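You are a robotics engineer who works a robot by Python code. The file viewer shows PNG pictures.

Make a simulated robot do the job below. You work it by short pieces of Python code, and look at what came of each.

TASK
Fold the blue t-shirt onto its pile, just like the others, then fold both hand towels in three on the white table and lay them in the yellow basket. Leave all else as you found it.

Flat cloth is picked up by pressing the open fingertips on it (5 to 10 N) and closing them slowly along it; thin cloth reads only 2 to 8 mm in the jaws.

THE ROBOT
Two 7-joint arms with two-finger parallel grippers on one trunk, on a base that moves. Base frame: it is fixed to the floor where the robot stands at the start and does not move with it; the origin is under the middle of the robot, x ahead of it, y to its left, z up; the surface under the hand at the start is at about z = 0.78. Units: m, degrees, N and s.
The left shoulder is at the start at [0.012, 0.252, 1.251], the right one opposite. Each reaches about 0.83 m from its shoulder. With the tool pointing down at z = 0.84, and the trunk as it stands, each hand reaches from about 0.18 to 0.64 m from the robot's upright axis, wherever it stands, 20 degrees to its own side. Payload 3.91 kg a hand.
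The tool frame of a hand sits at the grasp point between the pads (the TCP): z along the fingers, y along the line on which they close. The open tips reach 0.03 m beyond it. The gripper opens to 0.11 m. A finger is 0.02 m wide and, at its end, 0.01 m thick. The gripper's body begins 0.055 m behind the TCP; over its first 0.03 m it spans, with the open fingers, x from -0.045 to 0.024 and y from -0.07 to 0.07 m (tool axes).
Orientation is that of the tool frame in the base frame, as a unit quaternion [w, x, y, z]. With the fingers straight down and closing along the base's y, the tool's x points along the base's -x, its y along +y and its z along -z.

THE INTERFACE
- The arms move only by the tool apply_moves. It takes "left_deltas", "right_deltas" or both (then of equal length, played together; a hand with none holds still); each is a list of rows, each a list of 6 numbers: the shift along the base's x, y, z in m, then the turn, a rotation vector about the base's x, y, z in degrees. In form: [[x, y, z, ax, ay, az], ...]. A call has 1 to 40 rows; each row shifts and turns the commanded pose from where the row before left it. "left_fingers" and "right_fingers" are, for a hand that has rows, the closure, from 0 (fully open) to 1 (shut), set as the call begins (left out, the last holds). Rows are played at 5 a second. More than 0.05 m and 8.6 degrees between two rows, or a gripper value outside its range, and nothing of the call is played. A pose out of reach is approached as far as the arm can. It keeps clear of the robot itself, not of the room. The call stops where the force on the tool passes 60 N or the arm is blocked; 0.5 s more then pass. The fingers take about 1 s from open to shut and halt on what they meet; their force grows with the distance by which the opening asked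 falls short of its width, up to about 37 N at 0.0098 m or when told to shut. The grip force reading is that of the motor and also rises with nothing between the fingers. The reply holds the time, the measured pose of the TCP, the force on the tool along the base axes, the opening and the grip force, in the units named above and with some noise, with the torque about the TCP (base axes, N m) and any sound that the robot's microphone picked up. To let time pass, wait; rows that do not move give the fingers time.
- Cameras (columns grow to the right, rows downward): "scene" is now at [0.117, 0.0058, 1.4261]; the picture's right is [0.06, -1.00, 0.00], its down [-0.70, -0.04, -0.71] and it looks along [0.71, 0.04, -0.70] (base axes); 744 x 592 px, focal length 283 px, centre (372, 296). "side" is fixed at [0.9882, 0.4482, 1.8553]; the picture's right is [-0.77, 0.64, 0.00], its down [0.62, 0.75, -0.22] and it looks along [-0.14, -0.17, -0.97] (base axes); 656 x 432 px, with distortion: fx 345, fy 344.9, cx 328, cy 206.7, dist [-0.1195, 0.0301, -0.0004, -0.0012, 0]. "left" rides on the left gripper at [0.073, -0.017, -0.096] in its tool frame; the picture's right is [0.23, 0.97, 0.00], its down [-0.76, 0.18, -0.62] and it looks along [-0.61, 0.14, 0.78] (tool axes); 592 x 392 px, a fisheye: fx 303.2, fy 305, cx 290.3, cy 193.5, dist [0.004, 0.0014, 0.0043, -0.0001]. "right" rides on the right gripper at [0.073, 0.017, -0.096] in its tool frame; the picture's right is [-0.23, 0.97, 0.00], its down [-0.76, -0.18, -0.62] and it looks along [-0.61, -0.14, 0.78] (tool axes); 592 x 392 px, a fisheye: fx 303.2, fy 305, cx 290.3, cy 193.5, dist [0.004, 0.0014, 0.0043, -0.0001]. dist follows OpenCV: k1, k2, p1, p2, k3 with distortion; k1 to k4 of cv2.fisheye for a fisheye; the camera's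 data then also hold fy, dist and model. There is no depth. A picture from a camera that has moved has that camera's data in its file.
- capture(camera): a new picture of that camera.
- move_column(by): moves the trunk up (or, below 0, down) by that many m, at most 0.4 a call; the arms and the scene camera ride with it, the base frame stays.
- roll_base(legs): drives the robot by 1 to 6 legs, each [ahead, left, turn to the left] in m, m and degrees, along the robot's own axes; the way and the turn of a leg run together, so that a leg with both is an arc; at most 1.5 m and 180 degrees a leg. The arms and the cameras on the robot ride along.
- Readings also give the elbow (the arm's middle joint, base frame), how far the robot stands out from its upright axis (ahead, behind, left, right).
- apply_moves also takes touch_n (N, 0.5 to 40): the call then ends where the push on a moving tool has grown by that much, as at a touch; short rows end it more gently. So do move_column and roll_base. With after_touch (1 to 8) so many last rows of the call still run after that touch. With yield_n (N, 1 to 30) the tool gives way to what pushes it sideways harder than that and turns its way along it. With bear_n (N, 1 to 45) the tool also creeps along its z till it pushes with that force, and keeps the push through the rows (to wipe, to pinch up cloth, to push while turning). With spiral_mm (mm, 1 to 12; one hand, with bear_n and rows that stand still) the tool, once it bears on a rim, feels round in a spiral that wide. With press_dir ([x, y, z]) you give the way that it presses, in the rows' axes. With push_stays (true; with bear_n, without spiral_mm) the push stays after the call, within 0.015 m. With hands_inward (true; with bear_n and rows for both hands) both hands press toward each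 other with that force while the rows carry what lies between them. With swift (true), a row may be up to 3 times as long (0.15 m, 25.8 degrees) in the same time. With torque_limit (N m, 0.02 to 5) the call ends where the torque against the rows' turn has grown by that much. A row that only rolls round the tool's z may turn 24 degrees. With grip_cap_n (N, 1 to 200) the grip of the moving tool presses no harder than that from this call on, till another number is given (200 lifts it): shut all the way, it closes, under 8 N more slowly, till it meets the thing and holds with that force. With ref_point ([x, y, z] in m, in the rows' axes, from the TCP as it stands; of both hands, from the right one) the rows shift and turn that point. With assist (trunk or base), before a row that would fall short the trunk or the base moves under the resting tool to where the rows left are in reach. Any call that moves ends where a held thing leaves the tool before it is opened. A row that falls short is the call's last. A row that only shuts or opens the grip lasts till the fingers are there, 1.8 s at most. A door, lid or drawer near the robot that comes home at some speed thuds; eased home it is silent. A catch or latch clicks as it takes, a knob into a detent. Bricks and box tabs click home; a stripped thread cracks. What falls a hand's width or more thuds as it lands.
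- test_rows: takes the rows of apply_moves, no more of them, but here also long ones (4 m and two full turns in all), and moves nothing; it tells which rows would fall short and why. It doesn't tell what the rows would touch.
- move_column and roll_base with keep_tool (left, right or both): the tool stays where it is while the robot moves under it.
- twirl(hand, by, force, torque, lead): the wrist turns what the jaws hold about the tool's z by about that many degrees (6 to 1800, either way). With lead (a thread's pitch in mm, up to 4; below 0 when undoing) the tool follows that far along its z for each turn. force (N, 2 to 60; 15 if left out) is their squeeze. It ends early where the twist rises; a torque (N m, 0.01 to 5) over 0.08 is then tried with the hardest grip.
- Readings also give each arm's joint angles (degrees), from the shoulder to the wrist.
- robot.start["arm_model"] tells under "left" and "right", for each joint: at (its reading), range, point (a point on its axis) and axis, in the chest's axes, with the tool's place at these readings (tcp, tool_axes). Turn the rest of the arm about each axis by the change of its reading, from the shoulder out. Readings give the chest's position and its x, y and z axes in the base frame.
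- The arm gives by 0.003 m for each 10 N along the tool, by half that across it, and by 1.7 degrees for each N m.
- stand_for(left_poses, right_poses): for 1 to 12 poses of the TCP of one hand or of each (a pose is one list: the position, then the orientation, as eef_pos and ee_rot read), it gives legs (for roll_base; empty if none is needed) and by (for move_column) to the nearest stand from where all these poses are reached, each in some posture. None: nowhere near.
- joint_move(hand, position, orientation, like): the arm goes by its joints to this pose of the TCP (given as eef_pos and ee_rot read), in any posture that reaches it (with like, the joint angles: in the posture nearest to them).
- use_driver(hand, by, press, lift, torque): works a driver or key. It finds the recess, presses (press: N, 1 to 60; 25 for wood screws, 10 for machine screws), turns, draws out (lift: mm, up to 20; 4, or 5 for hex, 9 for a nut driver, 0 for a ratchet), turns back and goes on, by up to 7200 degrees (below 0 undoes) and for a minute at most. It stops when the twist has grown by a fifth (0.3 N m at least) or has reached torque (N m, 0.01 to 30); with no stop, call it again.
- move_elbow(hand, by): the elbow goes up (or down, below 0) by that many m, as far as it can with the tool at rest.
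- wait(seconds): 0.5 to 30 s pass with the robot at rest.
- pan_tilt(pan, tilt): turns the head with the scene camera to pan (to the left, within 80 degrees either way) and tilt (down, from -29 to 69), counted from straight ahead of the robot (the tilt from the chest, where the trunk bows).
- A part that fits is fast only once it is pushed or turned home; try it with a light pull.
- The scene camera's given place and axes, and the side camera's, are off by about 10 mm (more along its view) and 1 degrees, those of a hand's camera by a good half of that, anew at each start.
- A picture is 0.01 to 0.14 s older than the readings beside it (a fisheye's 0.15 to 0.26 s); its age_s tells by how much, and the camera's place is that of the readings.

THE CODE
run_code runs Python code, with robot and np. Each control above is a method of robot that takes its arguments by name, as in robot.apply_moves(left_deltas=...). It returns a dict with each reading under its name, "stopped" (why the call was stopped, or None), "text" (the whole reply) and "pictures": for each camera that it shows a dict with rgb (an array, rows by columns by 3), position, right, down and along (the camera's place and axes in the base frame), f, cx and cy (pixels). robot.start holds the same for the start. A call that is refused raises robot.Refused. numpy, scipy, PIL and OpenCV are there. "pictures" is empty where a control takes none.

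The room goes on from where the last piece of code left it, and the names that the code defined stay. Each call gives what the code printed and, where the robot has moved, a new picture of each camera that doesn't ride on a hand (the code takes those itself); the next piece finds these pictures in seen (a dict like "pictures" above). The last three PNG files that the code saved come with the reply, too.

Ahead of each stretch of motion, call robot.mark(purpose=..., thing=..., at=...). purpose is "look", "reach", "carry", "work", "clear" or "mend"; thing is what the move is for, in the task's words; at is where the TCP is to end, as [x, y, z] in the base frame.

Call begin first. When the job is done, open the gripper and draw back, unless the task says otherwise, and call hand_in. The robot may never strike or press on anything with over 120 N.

Request:
begin()

```text
The code runs in /workdir/runs/start0.
time: 0.0
left_eef_pos: [0.4246, 0.0931, 1.0557]
left_ee_rot: [0.003, -0.003, 1.0, 0.0]
left_ft_force: [0.0, 0.0, 0.0]
left_moment: [0.0, 0.0, 0.0]
left_width: 0.1098
left_grasp_force: 0.0
left_joint angles: [104.6, 28.0, -96.8, 104.2, -87.3, 84.5, -103.9]
left_elbow: [0.3191, 0.3821, 1.273]
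right_eef_pos: [0.5695, -0.1141, 0.9098]
right_ee_rot: [0.0, 0.0, 1.0, -0.003]
right_ft_force: [0.0, 0.0, 0.0]
right_moment: [0.0, 0.0, 0.0]
right_width: 0.1098
right_grasp_force: 0.1
right_joint angles: [61.5, 0.5, -32.4, 56.0, 25.5, -101.7, 26.6]
right_elbow: [0.2901, -0.2392, 1.065]
trunk travel left (down, up): [-0.504, 0.011]
robot x, y, heading: [-0.0036, -0.0016, 0.3]
stands out: [0.62, 0.28, 0.44, 0.32]
chest position: [-0.0073, 0.0001, 1.2541]
chest axes: [[0.9856, 0.0, -0.1693], [0.0, 1.0, 0.0], [0.1693, 0.0, 0.9856]]
head pan, tilt: [3.6, 44.6]
at 0 s; pictures: scene, side
```

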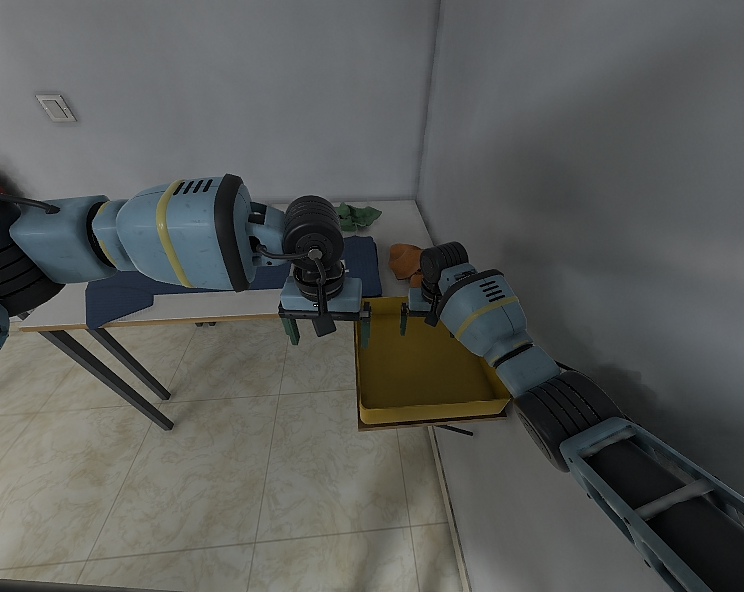

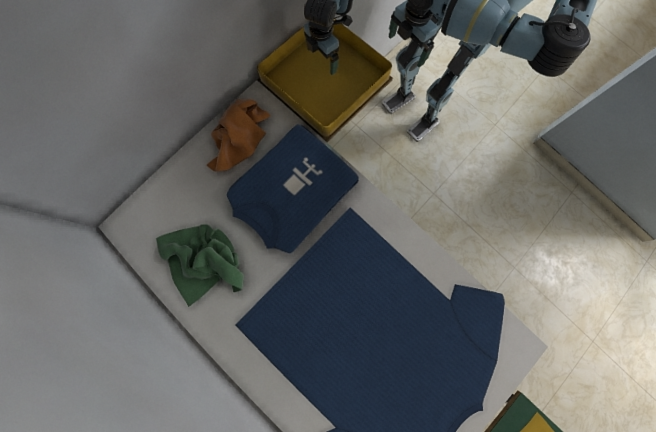

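```python
import numpy as np, cv2, json
from PIL import Image
print(robot.start.keys())
for k,v in robot.start['pictures'].items():
    print(k,{a:(b if a!='rgb' else b.shape) for a,b in v.items()})
print(robot.start['arm_model'])
def save(name,rgb,scale=2,crop=None,gamma=1.0):
    im=rgb
    if crop: im=im[crop[1]:crop[3],crop[0]:crop[2]]
    if gamma!=1.0: im=(255*(im/255.)**gamma).astype(np.uint8)
    im=cv2.resize(im,None,fx=scale,fy=scale,interpolation=cv2.INTER_CUBIC)
    Image.fromarray(im).save(name)
P0=robot.start['pictures']
save('side.png',P0['side']['rgb'],2.5,gamma=0.7)
save('scene.png',P0['scene']['rgb'],2,gamma=0.7)
```

```text
dict_keys(['stopped', 'text', 'time', 'left_eef_pos', 'left_ee_rot', 'left_ft_force', 'left_moment', 'left_width', 'left_grasp_force', 'left_joint angles', 'left_elbow', 'right_eef_pos', 'right_ee_rot', 'right_ft_force', 'right_moment', 'right_width', 'right_grasp_force', 'right_joint angles', 'right_elbow', 'trunk travel left (down, up)', 'robot x, y, heading', 'stands out', 'chest position', 'chest axes', 'head pan, tilt', 'pictures', 'arm_model'])
scene {'position': array([0.117 , 0.0058, 1.4261]), 'right': array([ 0.0624, -0.9981,  0.    ]), 'down': array([-0.7013, -0.0438, -0.7115]), 'along': array([ 0.7101,  0.0444, -0.7027]), 'f': 282.6, 'cx': 372.0, 'cy': 296.0, 'age_s': 0.039, 'rgb': (592, 744, 3)}
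right {'position': array([ 0.4965, -0.0953,  1.0053]), 'right': array([ 0.2272,  0.9738, -0.0035]), 'down': array([ 0.7611, -0.1753,  0.6246]), 'along': array([ 0.6076, -0.1446, -0.781 ]), 'f': 303.2, 'cx': 290.3, 'cy': 193.5, 'fy': 305.0, 'dist': array([ 0.004 ,  0.0014,  0.0043, -0.0001]), 'model': 'fisheye', 'age_s': 0.204, 'rgb': (392, 592, 3)}
left {'position': array([0.3525, 0.0747, 1.152 ]), 'right': array([-0.2316,  0.9728,  0.0012]), 'down': array([0.7577, 0.1796, 0.6274]), 'along': array([ 0.6102,  0.1462, -0.7786]), 'f': 303.2, 'cx': 290.3, 'cy': 193.5, 'fy': 305.0, 'dist': array([ 0.004 ,  0.0014,  0.0043, -0.0001]), 'model': 'fisheye', 'age_s': 0.211, 'rgb': (392, 592, 3)}
side {'position': array([0.9882, 0.4482, 1.8553]), 'right': array([-0.7703,  0.6377,  0.    ]), 'down': array([ 0.6216,  0.7509, -0.2231]), 'along': array([-0.1423, -0.1719, -0.9748]), 'f': 345.0, 'cx': 328.0, 'cy': 206.7, 'fy': 344.9, 'dist': array([-0.1195,  0.0301, -0.0004, -0.0012,  0.    ]), 'model': 'radial', 'age_s': 0.048, 'rgb': (432, 656, 3)}
{'left': {'at': [104.58, 28.02, -96.83, 104.19, -87.25, 84.52, -103.94], 'range': [[-66.0, 170.0], [-23.0, 147.0], [-147.0, 147.0], [2.0, 144.0], [-164.0, 164.0], [-115.0, 115.0], [-172.0, 172.0]], 'point': [[0.02, 0.182, 0.0], [0.02, 0.252, 0.0], [0.1053, 0.2989, 0.0222], [0.3188, 0.382, 0.074], [0.3724, 0.2944, 0.0754], [0.4262, 0.0928, 0.0645], [0.4358, 0.0929, 0.0103]], 'axis': [[0.0, -1.0, 0.0], [-0.2518, 0.0, 0.9678], [-0.8544, -0.4698, -0.2223], [0.196, 0.1049, -0.975], [-0.2573, 0.9649, 0.0521], [0.9546, 0.2454, 0.1691], [-0.1743, -0.0007, 0.9847]], 'slides': [False, False, False, False, False, False, False], 'tcp': [0.4593, 0.093, -0.1226], 'tool_axes': [[-0.9847, -0.0045, -0.1743], [-0.0046, 1.0, -0.0001], [0.1743, 0.0007, -0.9847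]]}, 'right': {'at': [61.51, 0.5, -32.43, 55.98, 25.45, -101.69, 26.6], 'range': [[-66.0, 170.0], [-23.0, 147.0], [-147.0, 147.0], [2.0, 144.0], [-164.0, 164.0], [-115.0, 115.0], [-172.0, 172.0]], 'point': [[0.02, -0.182, 0.0], [0.02, -0.252, 0.0], [0.1078, -0.2529, -0.0476], [0.3247, -0.2388, -0.1365], [0.4212, -0.2048, -0.1268], [0.5943, -0.113, -0.0545], [0.6037, -0.1133, -0.1087]], 'axis': [[0.0, -1.0, 0.0], [-0.477, 0.0, -0.8789], [0.8789, -0.0087, -0.4769], [0.2493, -0.844, 0.4749], [0.8288, 0.4396, 0.3462], [0.4404, -0.8942, 0.0811], [0.1701, -0.0056, -0.9854]], 'slides': [False, False, False, False, False, False, False], 'tcp': [0.6267, -0.1141, -0.2417], 'tool_axes': [[-0.9854, 0.0001, -0.1701], [0.001, 1.0, -0.0055], [0.1701, -0.0056, -0.9854]]}}
at 0 s; pictures: side.png, scene.png
```

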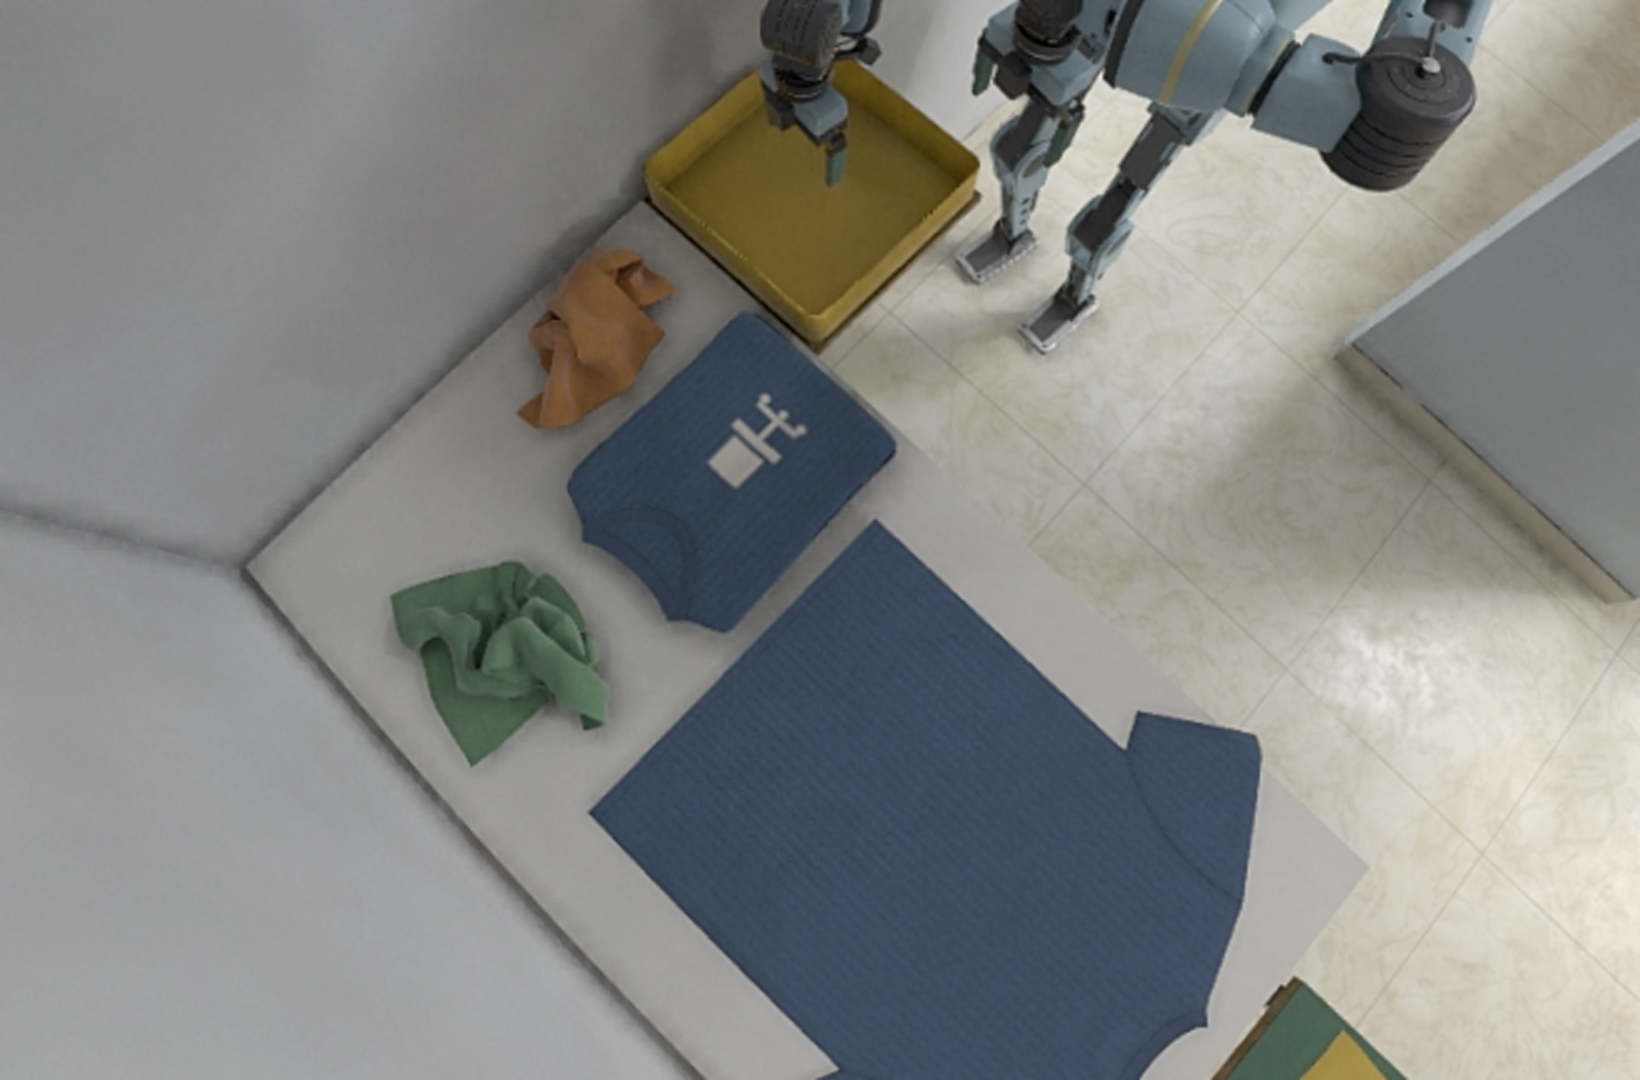

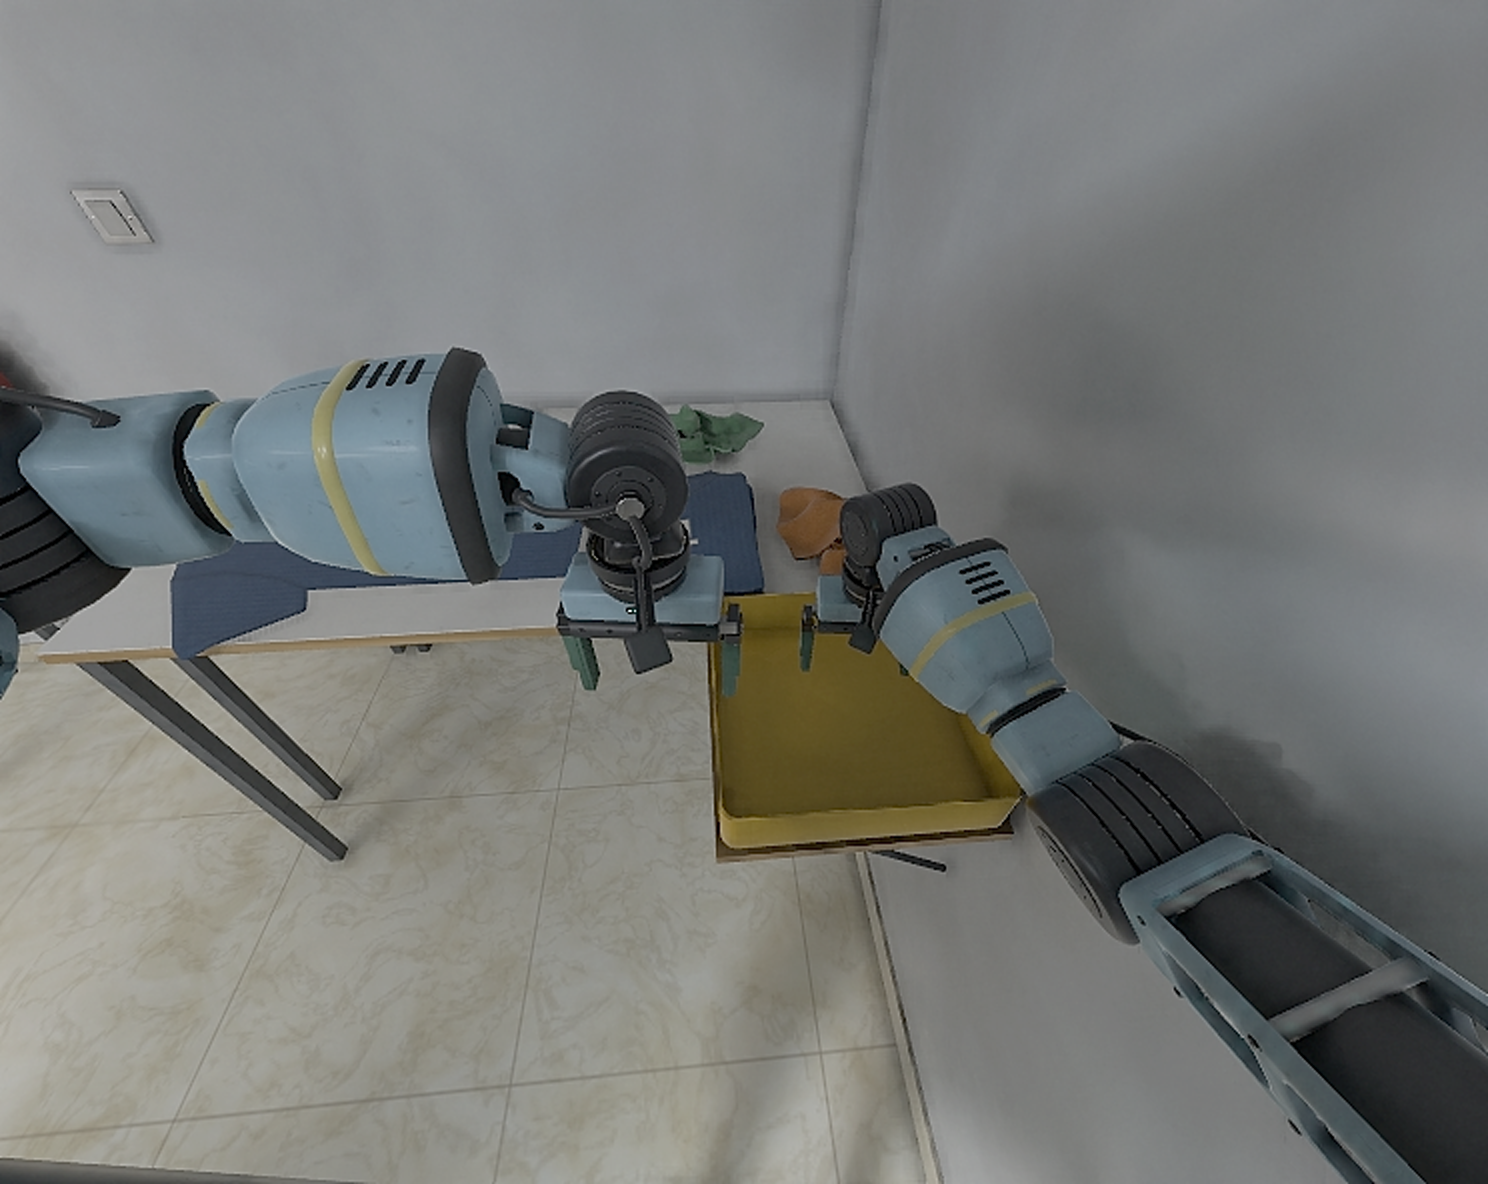

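```python
def camR(c): return np.array([c['right'],c['down'],c['along']],float)
def Kmat(c): return np.array([[c['f'],0,c['cx']],[0,c.get('fy',c['f']),c['cy']],[0,0,1.]])
def project(c,P):
    P=np.atleast_2d(np.array(P,float)); Q=(P-np.array(c['position']))@camR(c).T
    m=c.get('model')
    z=np.maximum(Q[:,2],1e-6)
    if m=='fisheye':
        r=np.hypot(Q[:,0],Q[:,1]); th=np.arctan2(r,Q[:,2]); k=c['dist']
        td=th*(1+k[0]*th**2+k[1]*th**4+k[2]*th**6+k[3]*th**8)
        x=Q[:,0]/np.maximum(r,1e-9)*td; y=Q[:,1]/np.maximum(r,1e-9)*td
    else:
        x=Q[:,0]/z; y=Q[:,1]/z
        if m=='radial':
            k1,k2,p1,p2,k3=c['dist']; r2=x*x+y*y; s=1+k1*r2+k2*r2**2+k3*r2**3
            x,y=x*s+2*p1*x*y+p2*(r2+2*x*x), y*s+p1*(r2+2*y*y)+2*p2*x*y
    uv=np.stack([c['f']*x+c['cx'],c.get('fy',c['f'])*y+c['cy']],1)
    if m!='fisheye': uv[Q[:,2]<=0]=-1e4
    return uv
def ray(c,uv):
    uv=np.array(uv,float).reshape(-1,1,2); m=c.get('model'); K=Kmat(c)
    if m=='fisheye': n=cv2.fisheye.undistortPoints(uv,K,np.array(c['dist'],float))
    elif m=='radial': n=cv2.undistortPointsIter(uv,K,np.array(c['dist'],float),None,None,(3,100,1e-9))
    else: n=cv2.undistortPoints(uv,K,None)
    n=n.reshape(-1,2); d=np.c_[n,np.ones(len(n))]@camR(c)
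    return d/np.linalg.norm(d,axis=1,keepdims=True)
def onz(c,uv,z):
    d=ray(c,uv); p=np.array(c['position']); t=(z-p[2])/d[:,2]
    return p+d*t[:,None]
def tri(obs):
    A=np.zeros((3,3)); b=np.zeros(3)
    for c,uv in obs:
        d=ray(c,uv)[0]; M=np.eye(3)-np.outer(d,d); A+=M; b+=M@np.array(c['position'])
    p=np.linalg.solve(A,b)
    return p,[float(np.linalg.norm(np.cross(p-np.array(c['position']),ray(c,uv)[0]))) for c,uv in obs]
def ortho(c,name,xr,yr,z,res=0.001,gamma=0.7,grid=0.1,pts=None,gain=1.0):
    # picture: up = +x, right = -y
    xs=np.arange(xr[1],xr[0],-res); ys=np.arange(yr[1],yr[0],-res)
    X,Y=np.meshgrid(xs,ys,indexing='ij')
    uv=project(c,np.c_[X.ravel(),Y.ravel(),np.full(X.size,z)]).reshape(X.shape+(2,)).astype(np.float32)
    im=cv2.remap(c['rgb'],uv[...,0],uv[...,1],cv2.INTER_CUBIC)
    im=np.clip(255*gain*(im/255.)**gamma,0,255).astype(np.uint8).copy()
    raw=im.copy()
    if grid:
        ov=im.copy()
        for x in np.arange(np.ceil(xr[0]/grid)*grid,xr[1],grid):
            r=int(round((xr[1]-x)/res)); cv2.line(ov,(0,r),(im.shape[1],r),(255,255,0),1)
        for y in np.arange(np.ceil(yr[0]/grid)*grid,yr[1],grid):
            q=int(round((yr[1]-y)/res)); cv2.line(ov,(q,0),(q,im.shape[0]),(255,255,0),1)
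        im=cv2.addWeighted(ov,0.3,im,0.7,0)
        for x in np.arange(np.ceil(xr[0]/grid)*grid,xr[1],grid):
            r=int(round((xr[1]-x)/res)); cv2.putText(im,'%.2f'%x,(2,r-2),0,0.45,(255,0,0),1)
        for y in np.arange(np.ceil(yr[0]/grid)*grid,yr[1],grid):
            q=int(round((yr[1]-y)/res)); cv2.putText(im,'%.2f'%y,(q+2,12),0,0.45,(255,0,0),1)
    if pts is not None:
        for p in pts: cv2.circle(im,(int(round((yr[1]-p[1])/res)),int(round((xr[1]-p[0])/res))),4,(255,0,255),-1)
    if name: Image.fromarray(im).save(name)
    return raw
np.set_printoptions(precision=4,suppress=True,linewidth=160)
sc,sd=P0['scene'],P0['side']
print('far right corner',tri([(sc,(831/2,401/2)),(sd,(247/2.5,568/2.5))]))
print('near left corner',tri([(sc,(38/2,655/2)),(sd,(1368/2.5,868/2.5))]))
print('sleeve',tri([(sc,(307/2,609/2)),(sd,(1139/2.5,712/2.5))]))
print('armpit',tri([(sc,(307/2,590/2)),(sd,(1127/2.5,750/2.5))]))
print('shelf corner',tri([(sc,(717/2,857/2)),(sd,(982/2.5,195/2.5))]))
print('basket corner',tri([(sc,(724/2,815/2)),(sd,(978/2.5,165/2.5))]))
ortho(sd,'o.png',(0.2,1.6),(-0.5,1.4),0.78,res=0.00125)
save('l.png',P0['left']['rgb'],2,gamma=0.7);save('r.png',P0['right']['rgb'],2,gamma=0.7)
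```

```text
far right corner (array([ 1.4456, -0.1407,  0.7965]), [0.019258945913192375, 0.019258945913192313])
near left corner (array([0.5796, 1.0544, 0.7769]), [0.012915871009713876, 0.012915871009713942])
sleeve (array([0.6812, 0.709 , 0.7915]), [0.009637924410985734, 0.009637924410985814])
armpit (array([0.723 , 0.7342, 0.7904]), [0.011091818456264604, 0.011091818456264653])
shelf corner (array([0.3527, 0.0473, 0.7844]), [0.0031324602892147156, 0.0031324602892148063])
basket corner (array([0.3681, 0.0382, 0.8577]), [0.004116443664858117, 0.004116443664858198])
at 0 s; pictures: o.png, l.png, r.png
```

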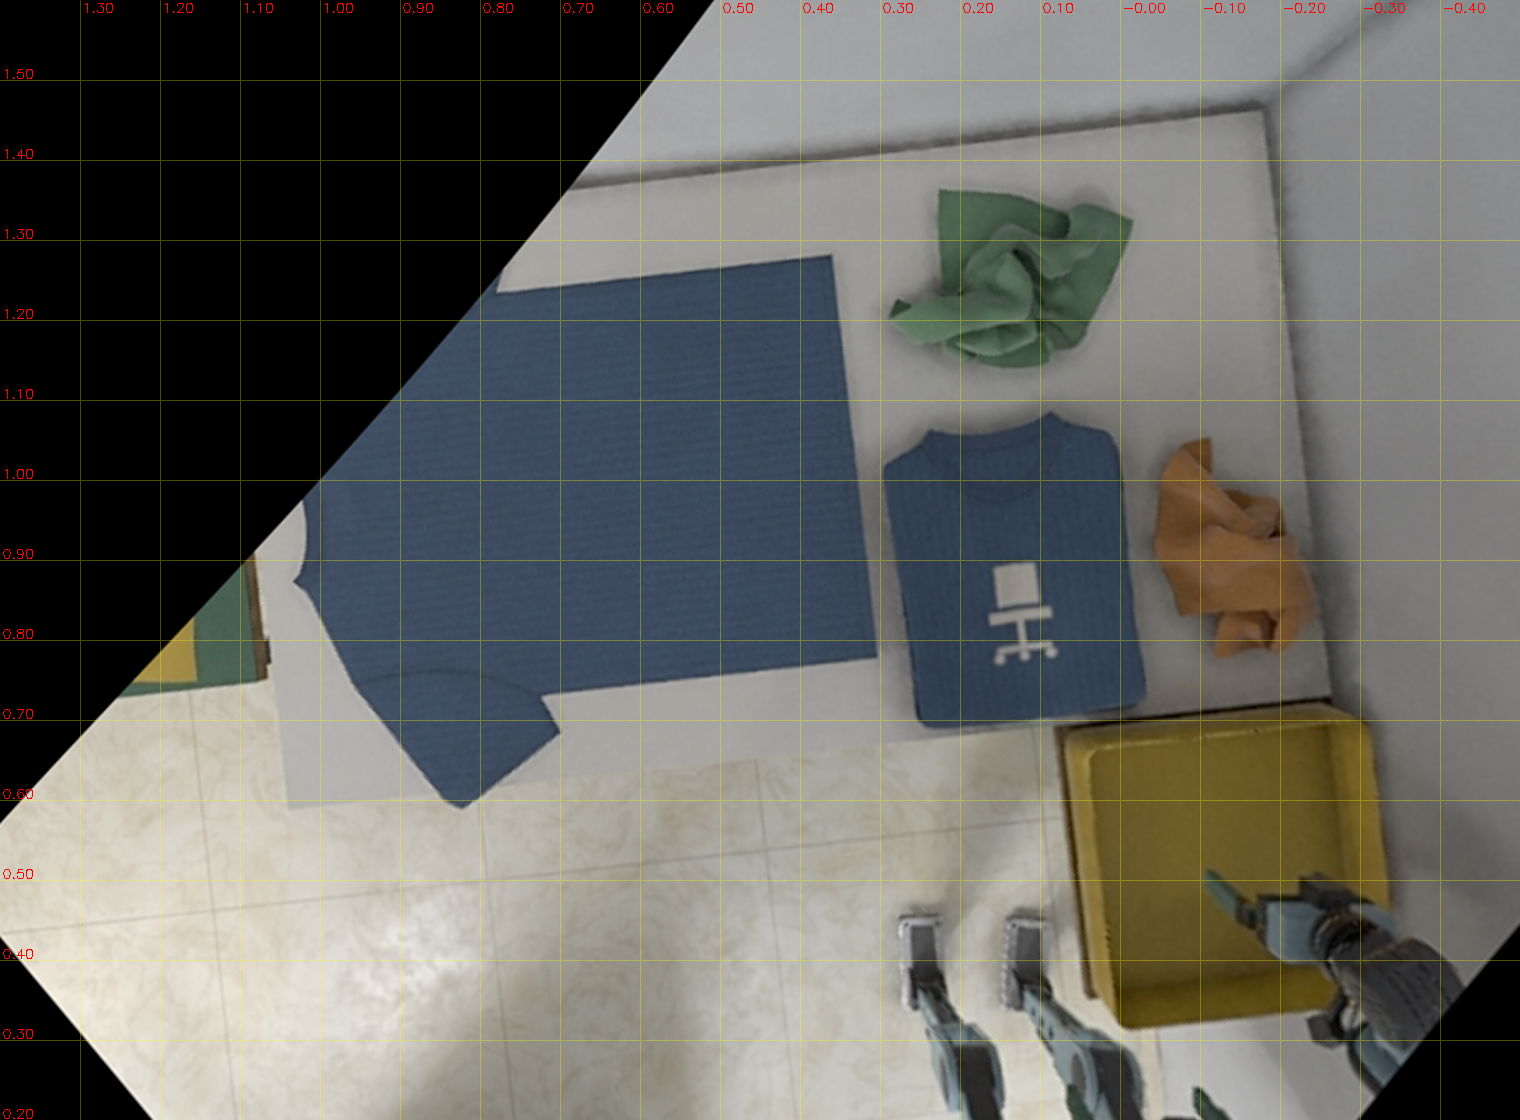

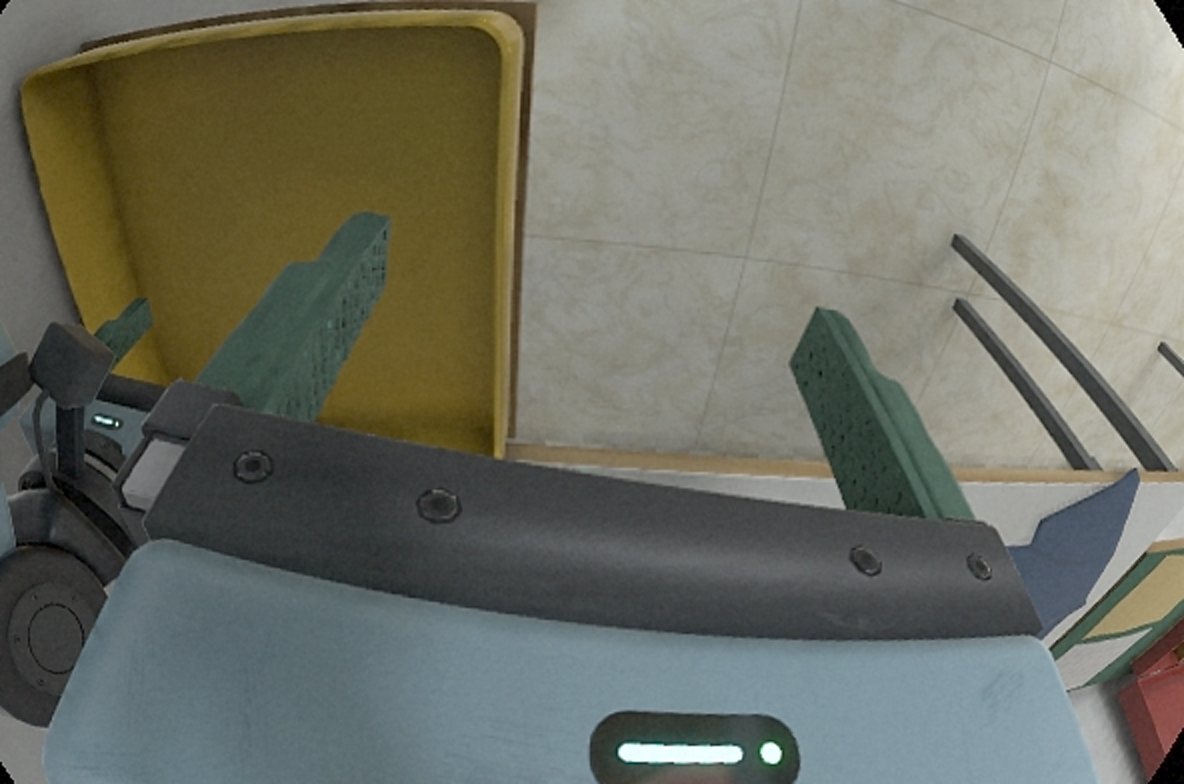

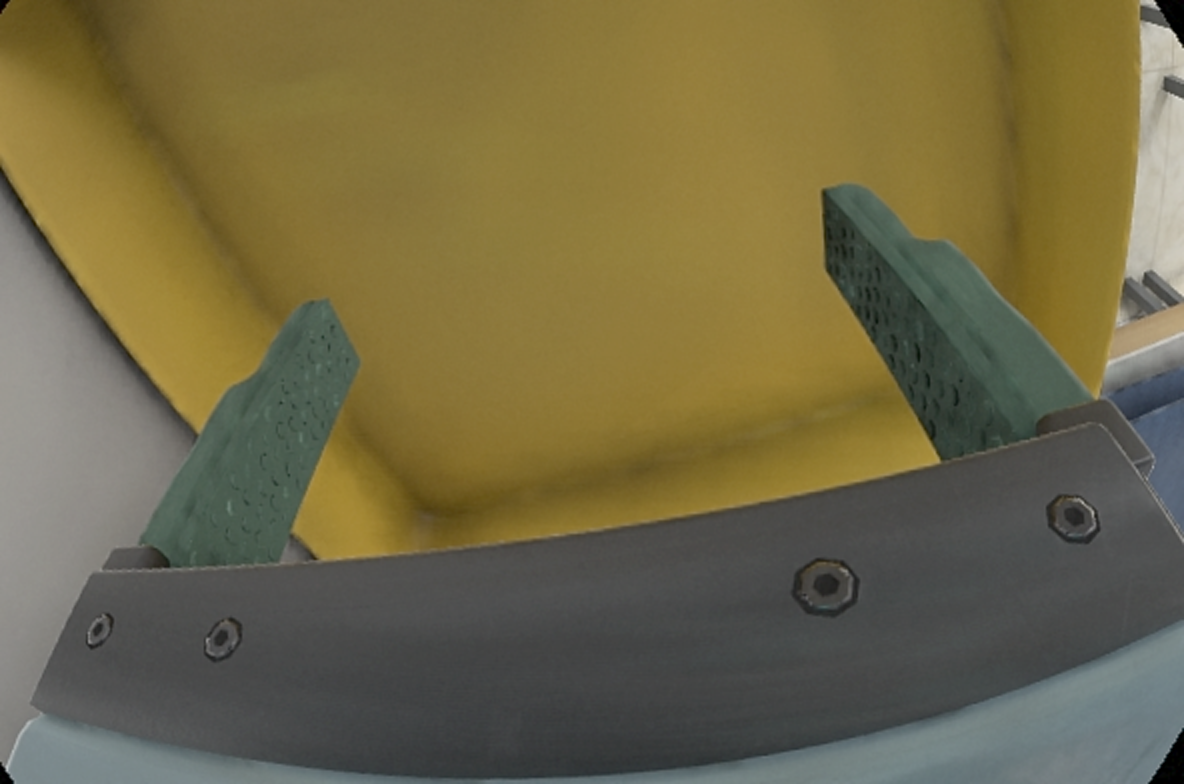

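```python
print('cab floor',onz(sd,[(1340/2.5,355/2.5),(1620/2.5,603/2.5)],0.0))
ortho(sd,'floor.png',(-1.0,1.6),(-0.6,2.0),0.0,res=0.0025,grid=0.2)
from scipy.spatial.transform import Rotation as Rot
TH=np.radians(6.2)
U=np.array([np.cos(TH),np.sin(TH),0]);V=np.array([-np.sin(TH),np.cos(TH),0]);Z=np.array([0,0,1.])
O=np.array([0.73,-0.26,0])
def W(u,v,z): return O+u*U+v*V+z*Z
def T(p):
    p=np.array(p,float); q=p-O
    return np.stack([q@U,q@V,p[...,2]],-1)
Rdown=Rot.from_matrix(np.array([[-1,0,0],[0,1,0],[0,0,-1.]]))
def ori(yaw=0,pitch=0,roll=0):
    # yaw about z (table frame, + = CCW); pitch: fingertips lean ahead along table u ; roll: fingertips lean toward +v
    return Rot.from_rotvec(Z*TH)*Rot.from_euler('x',roll,degrees=True)*Rot.from_euler('y',-pitch,degrees=True)*Rot.from_euler('z',yaw,degrees=True)*Rdown
def q(R):
    x,y,z,w=R.as_quat(); return [w,x,y,z]
def Rq(qq): return Rot.from_quat([qq[1],qq[2],qq[3],qq[0]])
for pitch in (0,20,35,50):
  for ul in (0.6,0.7):
    try:
        r=robot.stand_for(left_poses=[list(W(ul,1.09,0.81))+q(ori(0,pitch))],right_poses=[list(W(0.6,0.58,0.81))+q(ori(0,pitch))])
        print(pitch,ul,r['text'] if 'text' in r else r)
    except Exception as e: print(pitch,ul,e)
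```

```text
cab floor [[-0.5127  0.6167  0.    ]
 [-0.6164  1.4999  0.    ]]
0 0.6 legs: None
by: None
0 0.7 legs: None
by: None
20 0.6 legs: [[0.6, 0.6, 0.0]]
by: -0.1
20 0.7 legs: [[0.6, 0.6, 0.0]]
by: -0.1
35 0.6 legs: [[0.6, 0.6, 0.0]]
by: -0.1
35 0.7 legs: [[0.6, 0.6, 0.0]]
by: -0.1
50 0.6 legs: [[0.6, 0.375, 0.0]]
by: -0.2
50 0.7 legs: [[0.6, 0.6, 0.0]]
by: -0.1
at 0 s; pictures: scene, side, floor.png
```

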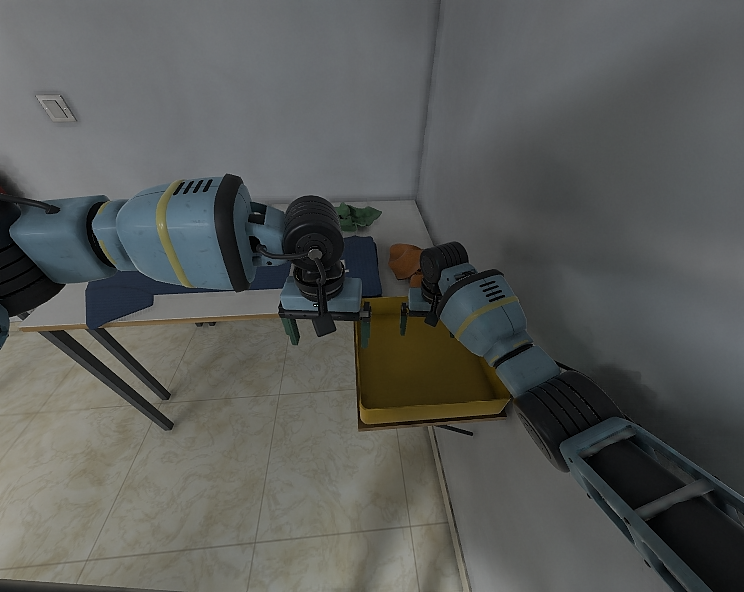

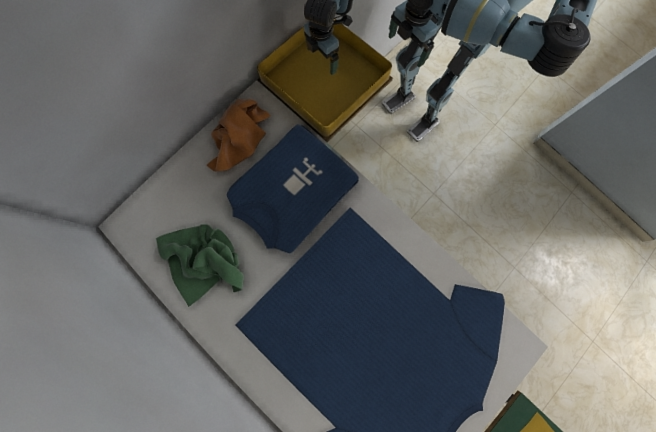

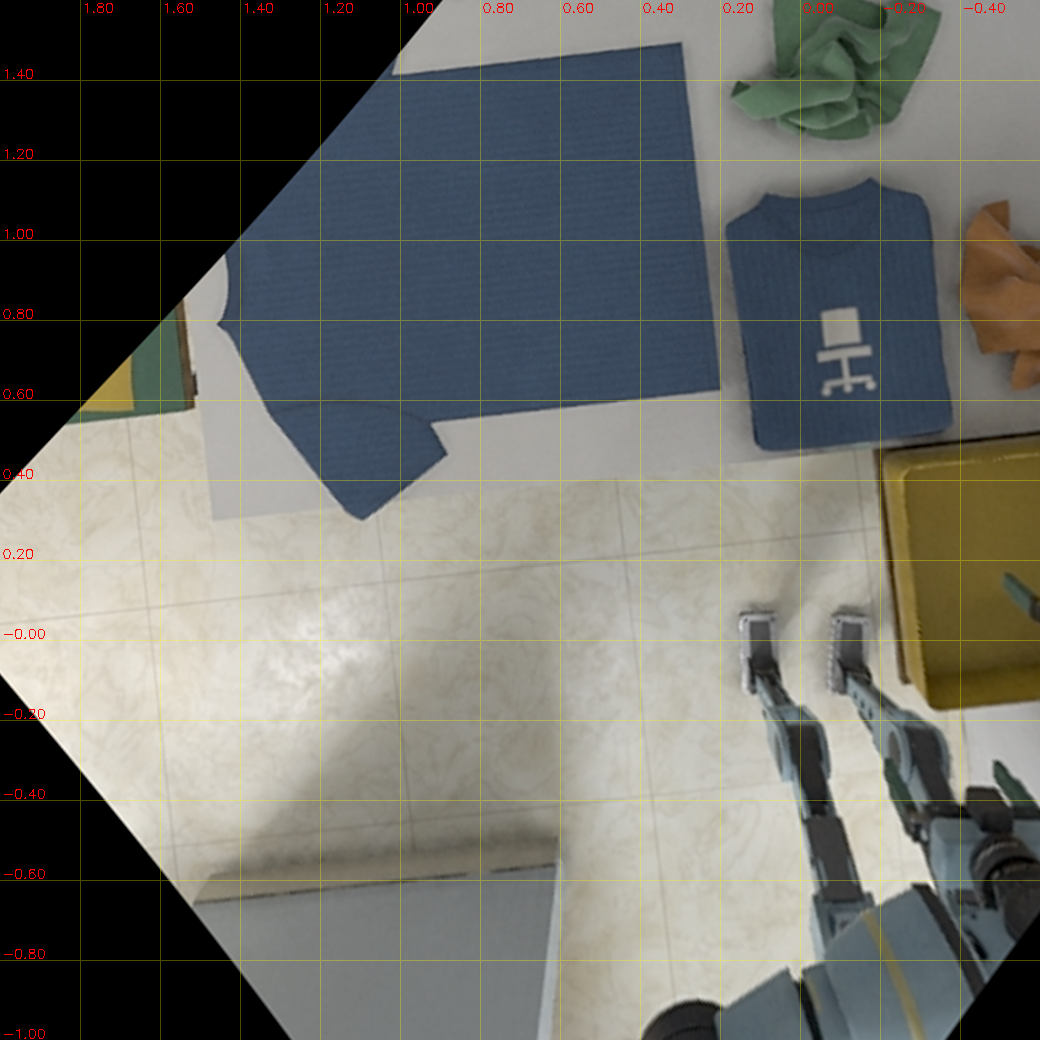

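```python
import time
def oriB(yaw=0,pitch=0,roll=0): return Rot.from_euler('x',roll,degrees=True)*Rot.from_euler('y',-pitch,degrees=True)*Rot.from_euler('z',yaw,degrees=True)*Rdown
t0=time.time()
for pitch in (0,15,30,45):
    out=[]
    for x in np.arange(0.62,0.96,0.04):
        r=robot.stand_for(left_poses=[[x,0.27,0.81]+q(oriB(0,pitch))])
        out.append((round(x,2),r['legs'],r['by']))
    print(pitch,out)
print(time.time()-t0)
def orthoT(c,name,ur,vr,z,res=0.001,gamma=0.7,grid=0.05,pts=None,gain=1.0):
    c2=dict(c); M=np.array([U,V,Z])
    c2['position']=T(c['position'])
    for k in ('right','down','along'): c2[k]=M@np.array(c[k])
    return ortho(c2,name,ur,vr,z,res,gamma,grid,pts,gain)
orthoT(sd,'o.png',(-0.1,0.8),(-0.05,1.4),0.785,res=0.001)
save('pile.png',sd['rgb'],6,crop=(140,90,380,320),gamma=0.6)
```

```text
0 [(np.float64(0.62), [[0.075, 0.0, 0.0]], -0.1), (np.float64(0.66), [[0.075, 0.0, 0.0]], -0.2), (np.float64(0.7), [[0.15, 0.0, 0.0]], -0.1), (np.float64(0.74), [[0.15, 0.0, 0.0]], -0.2), (np.float64(0.78), [[0.225, 0.0, 0.0]], -0.1), (np.float64(0.82), [[0.225, 0.0, 0.0]], -0.2), (np.float64(0.86), [[0.3, 0.0, 0.0]], -0.1), (np.float64(0.9), [[0.3, 0.0, 0.0], [0.0, 0.0, -15.0]], -0.1), (np.float64(0.94), [[0.3, 0.15, 0.0], [0.0, 0.0, -15.0]], -0.2)]
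15 [(np.float64(0.62), [], -0.2), (np.float64(0.66), [[0.075, 0.0, 0.0]], -0.1), (np.float64(0.7), [[0.075, 0.0, 0.0]], -0.2), (np.float64(0.74), [[0.15, 0.0, 0.0]], -0.1), (np.float64(0.78), [[0.15, 0.0, 0.0]], -0.2), (np.float64(0.82), [[0.225, 0.0, 0.0]], -0.1), (np.float64(0.86), [[0.225, 0.0, 0.0]], -0.2), (np.float64(0.9), [[0.3, 0.0, 0.0]], -0.1), (np.float64(0.94), [[0.3, 0.0, 0.0], [0.0, 0.0, -15.0]], -0.1)]
30 [(np.float64(0.62), [], -0.1), (np.float64(0.66), [], -0.2), (np.float64(0.7), [[0.075, 0.0, 0.0]], -0.1), (np.float64(0.74), [[0.075, 0.0, 0.0]], -0.2), (np.float64(0.78), [[0.15, 0.0, 0.0]], -0.1), (np.float64(0.82), [[0.15, 0.0, 0.0]], -0.2), (np.float64(0.86), [[0.225, 0.0, 0.0]], -0.1), (np.float64(0.9), [[0.225, 0.0, 0.0]], -0.2), (np.float64(0.94), [[0.3, 0.0, 0.0]], -0.1)]
45 [(np.float64(0.62), [], -0.1), (np.float64(0.66), [], -0.1), (np.float64(0.7), [], -0.2), (np.float64(0.74), [[0.075, 0.0, 0.0]], -0.1), (np.float64(0.78), [[0.075, 0.0, 0.0]], -0.2), (np.float64(0.82), [[0.15, 0.0, 0.0]], -0.1), (np.float64(0.86), [[0.15, 0.0, 0.0]], -0.2), (np.float64(0.9), [[0.225, 0.0, 0.0]], -0.1), (np.float64(0.94), [[0.225, 0.0, 0.0]], -0.2)]
3.719428300857544
at 0 s; pictures: scene, side, o.png, pile.png
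```

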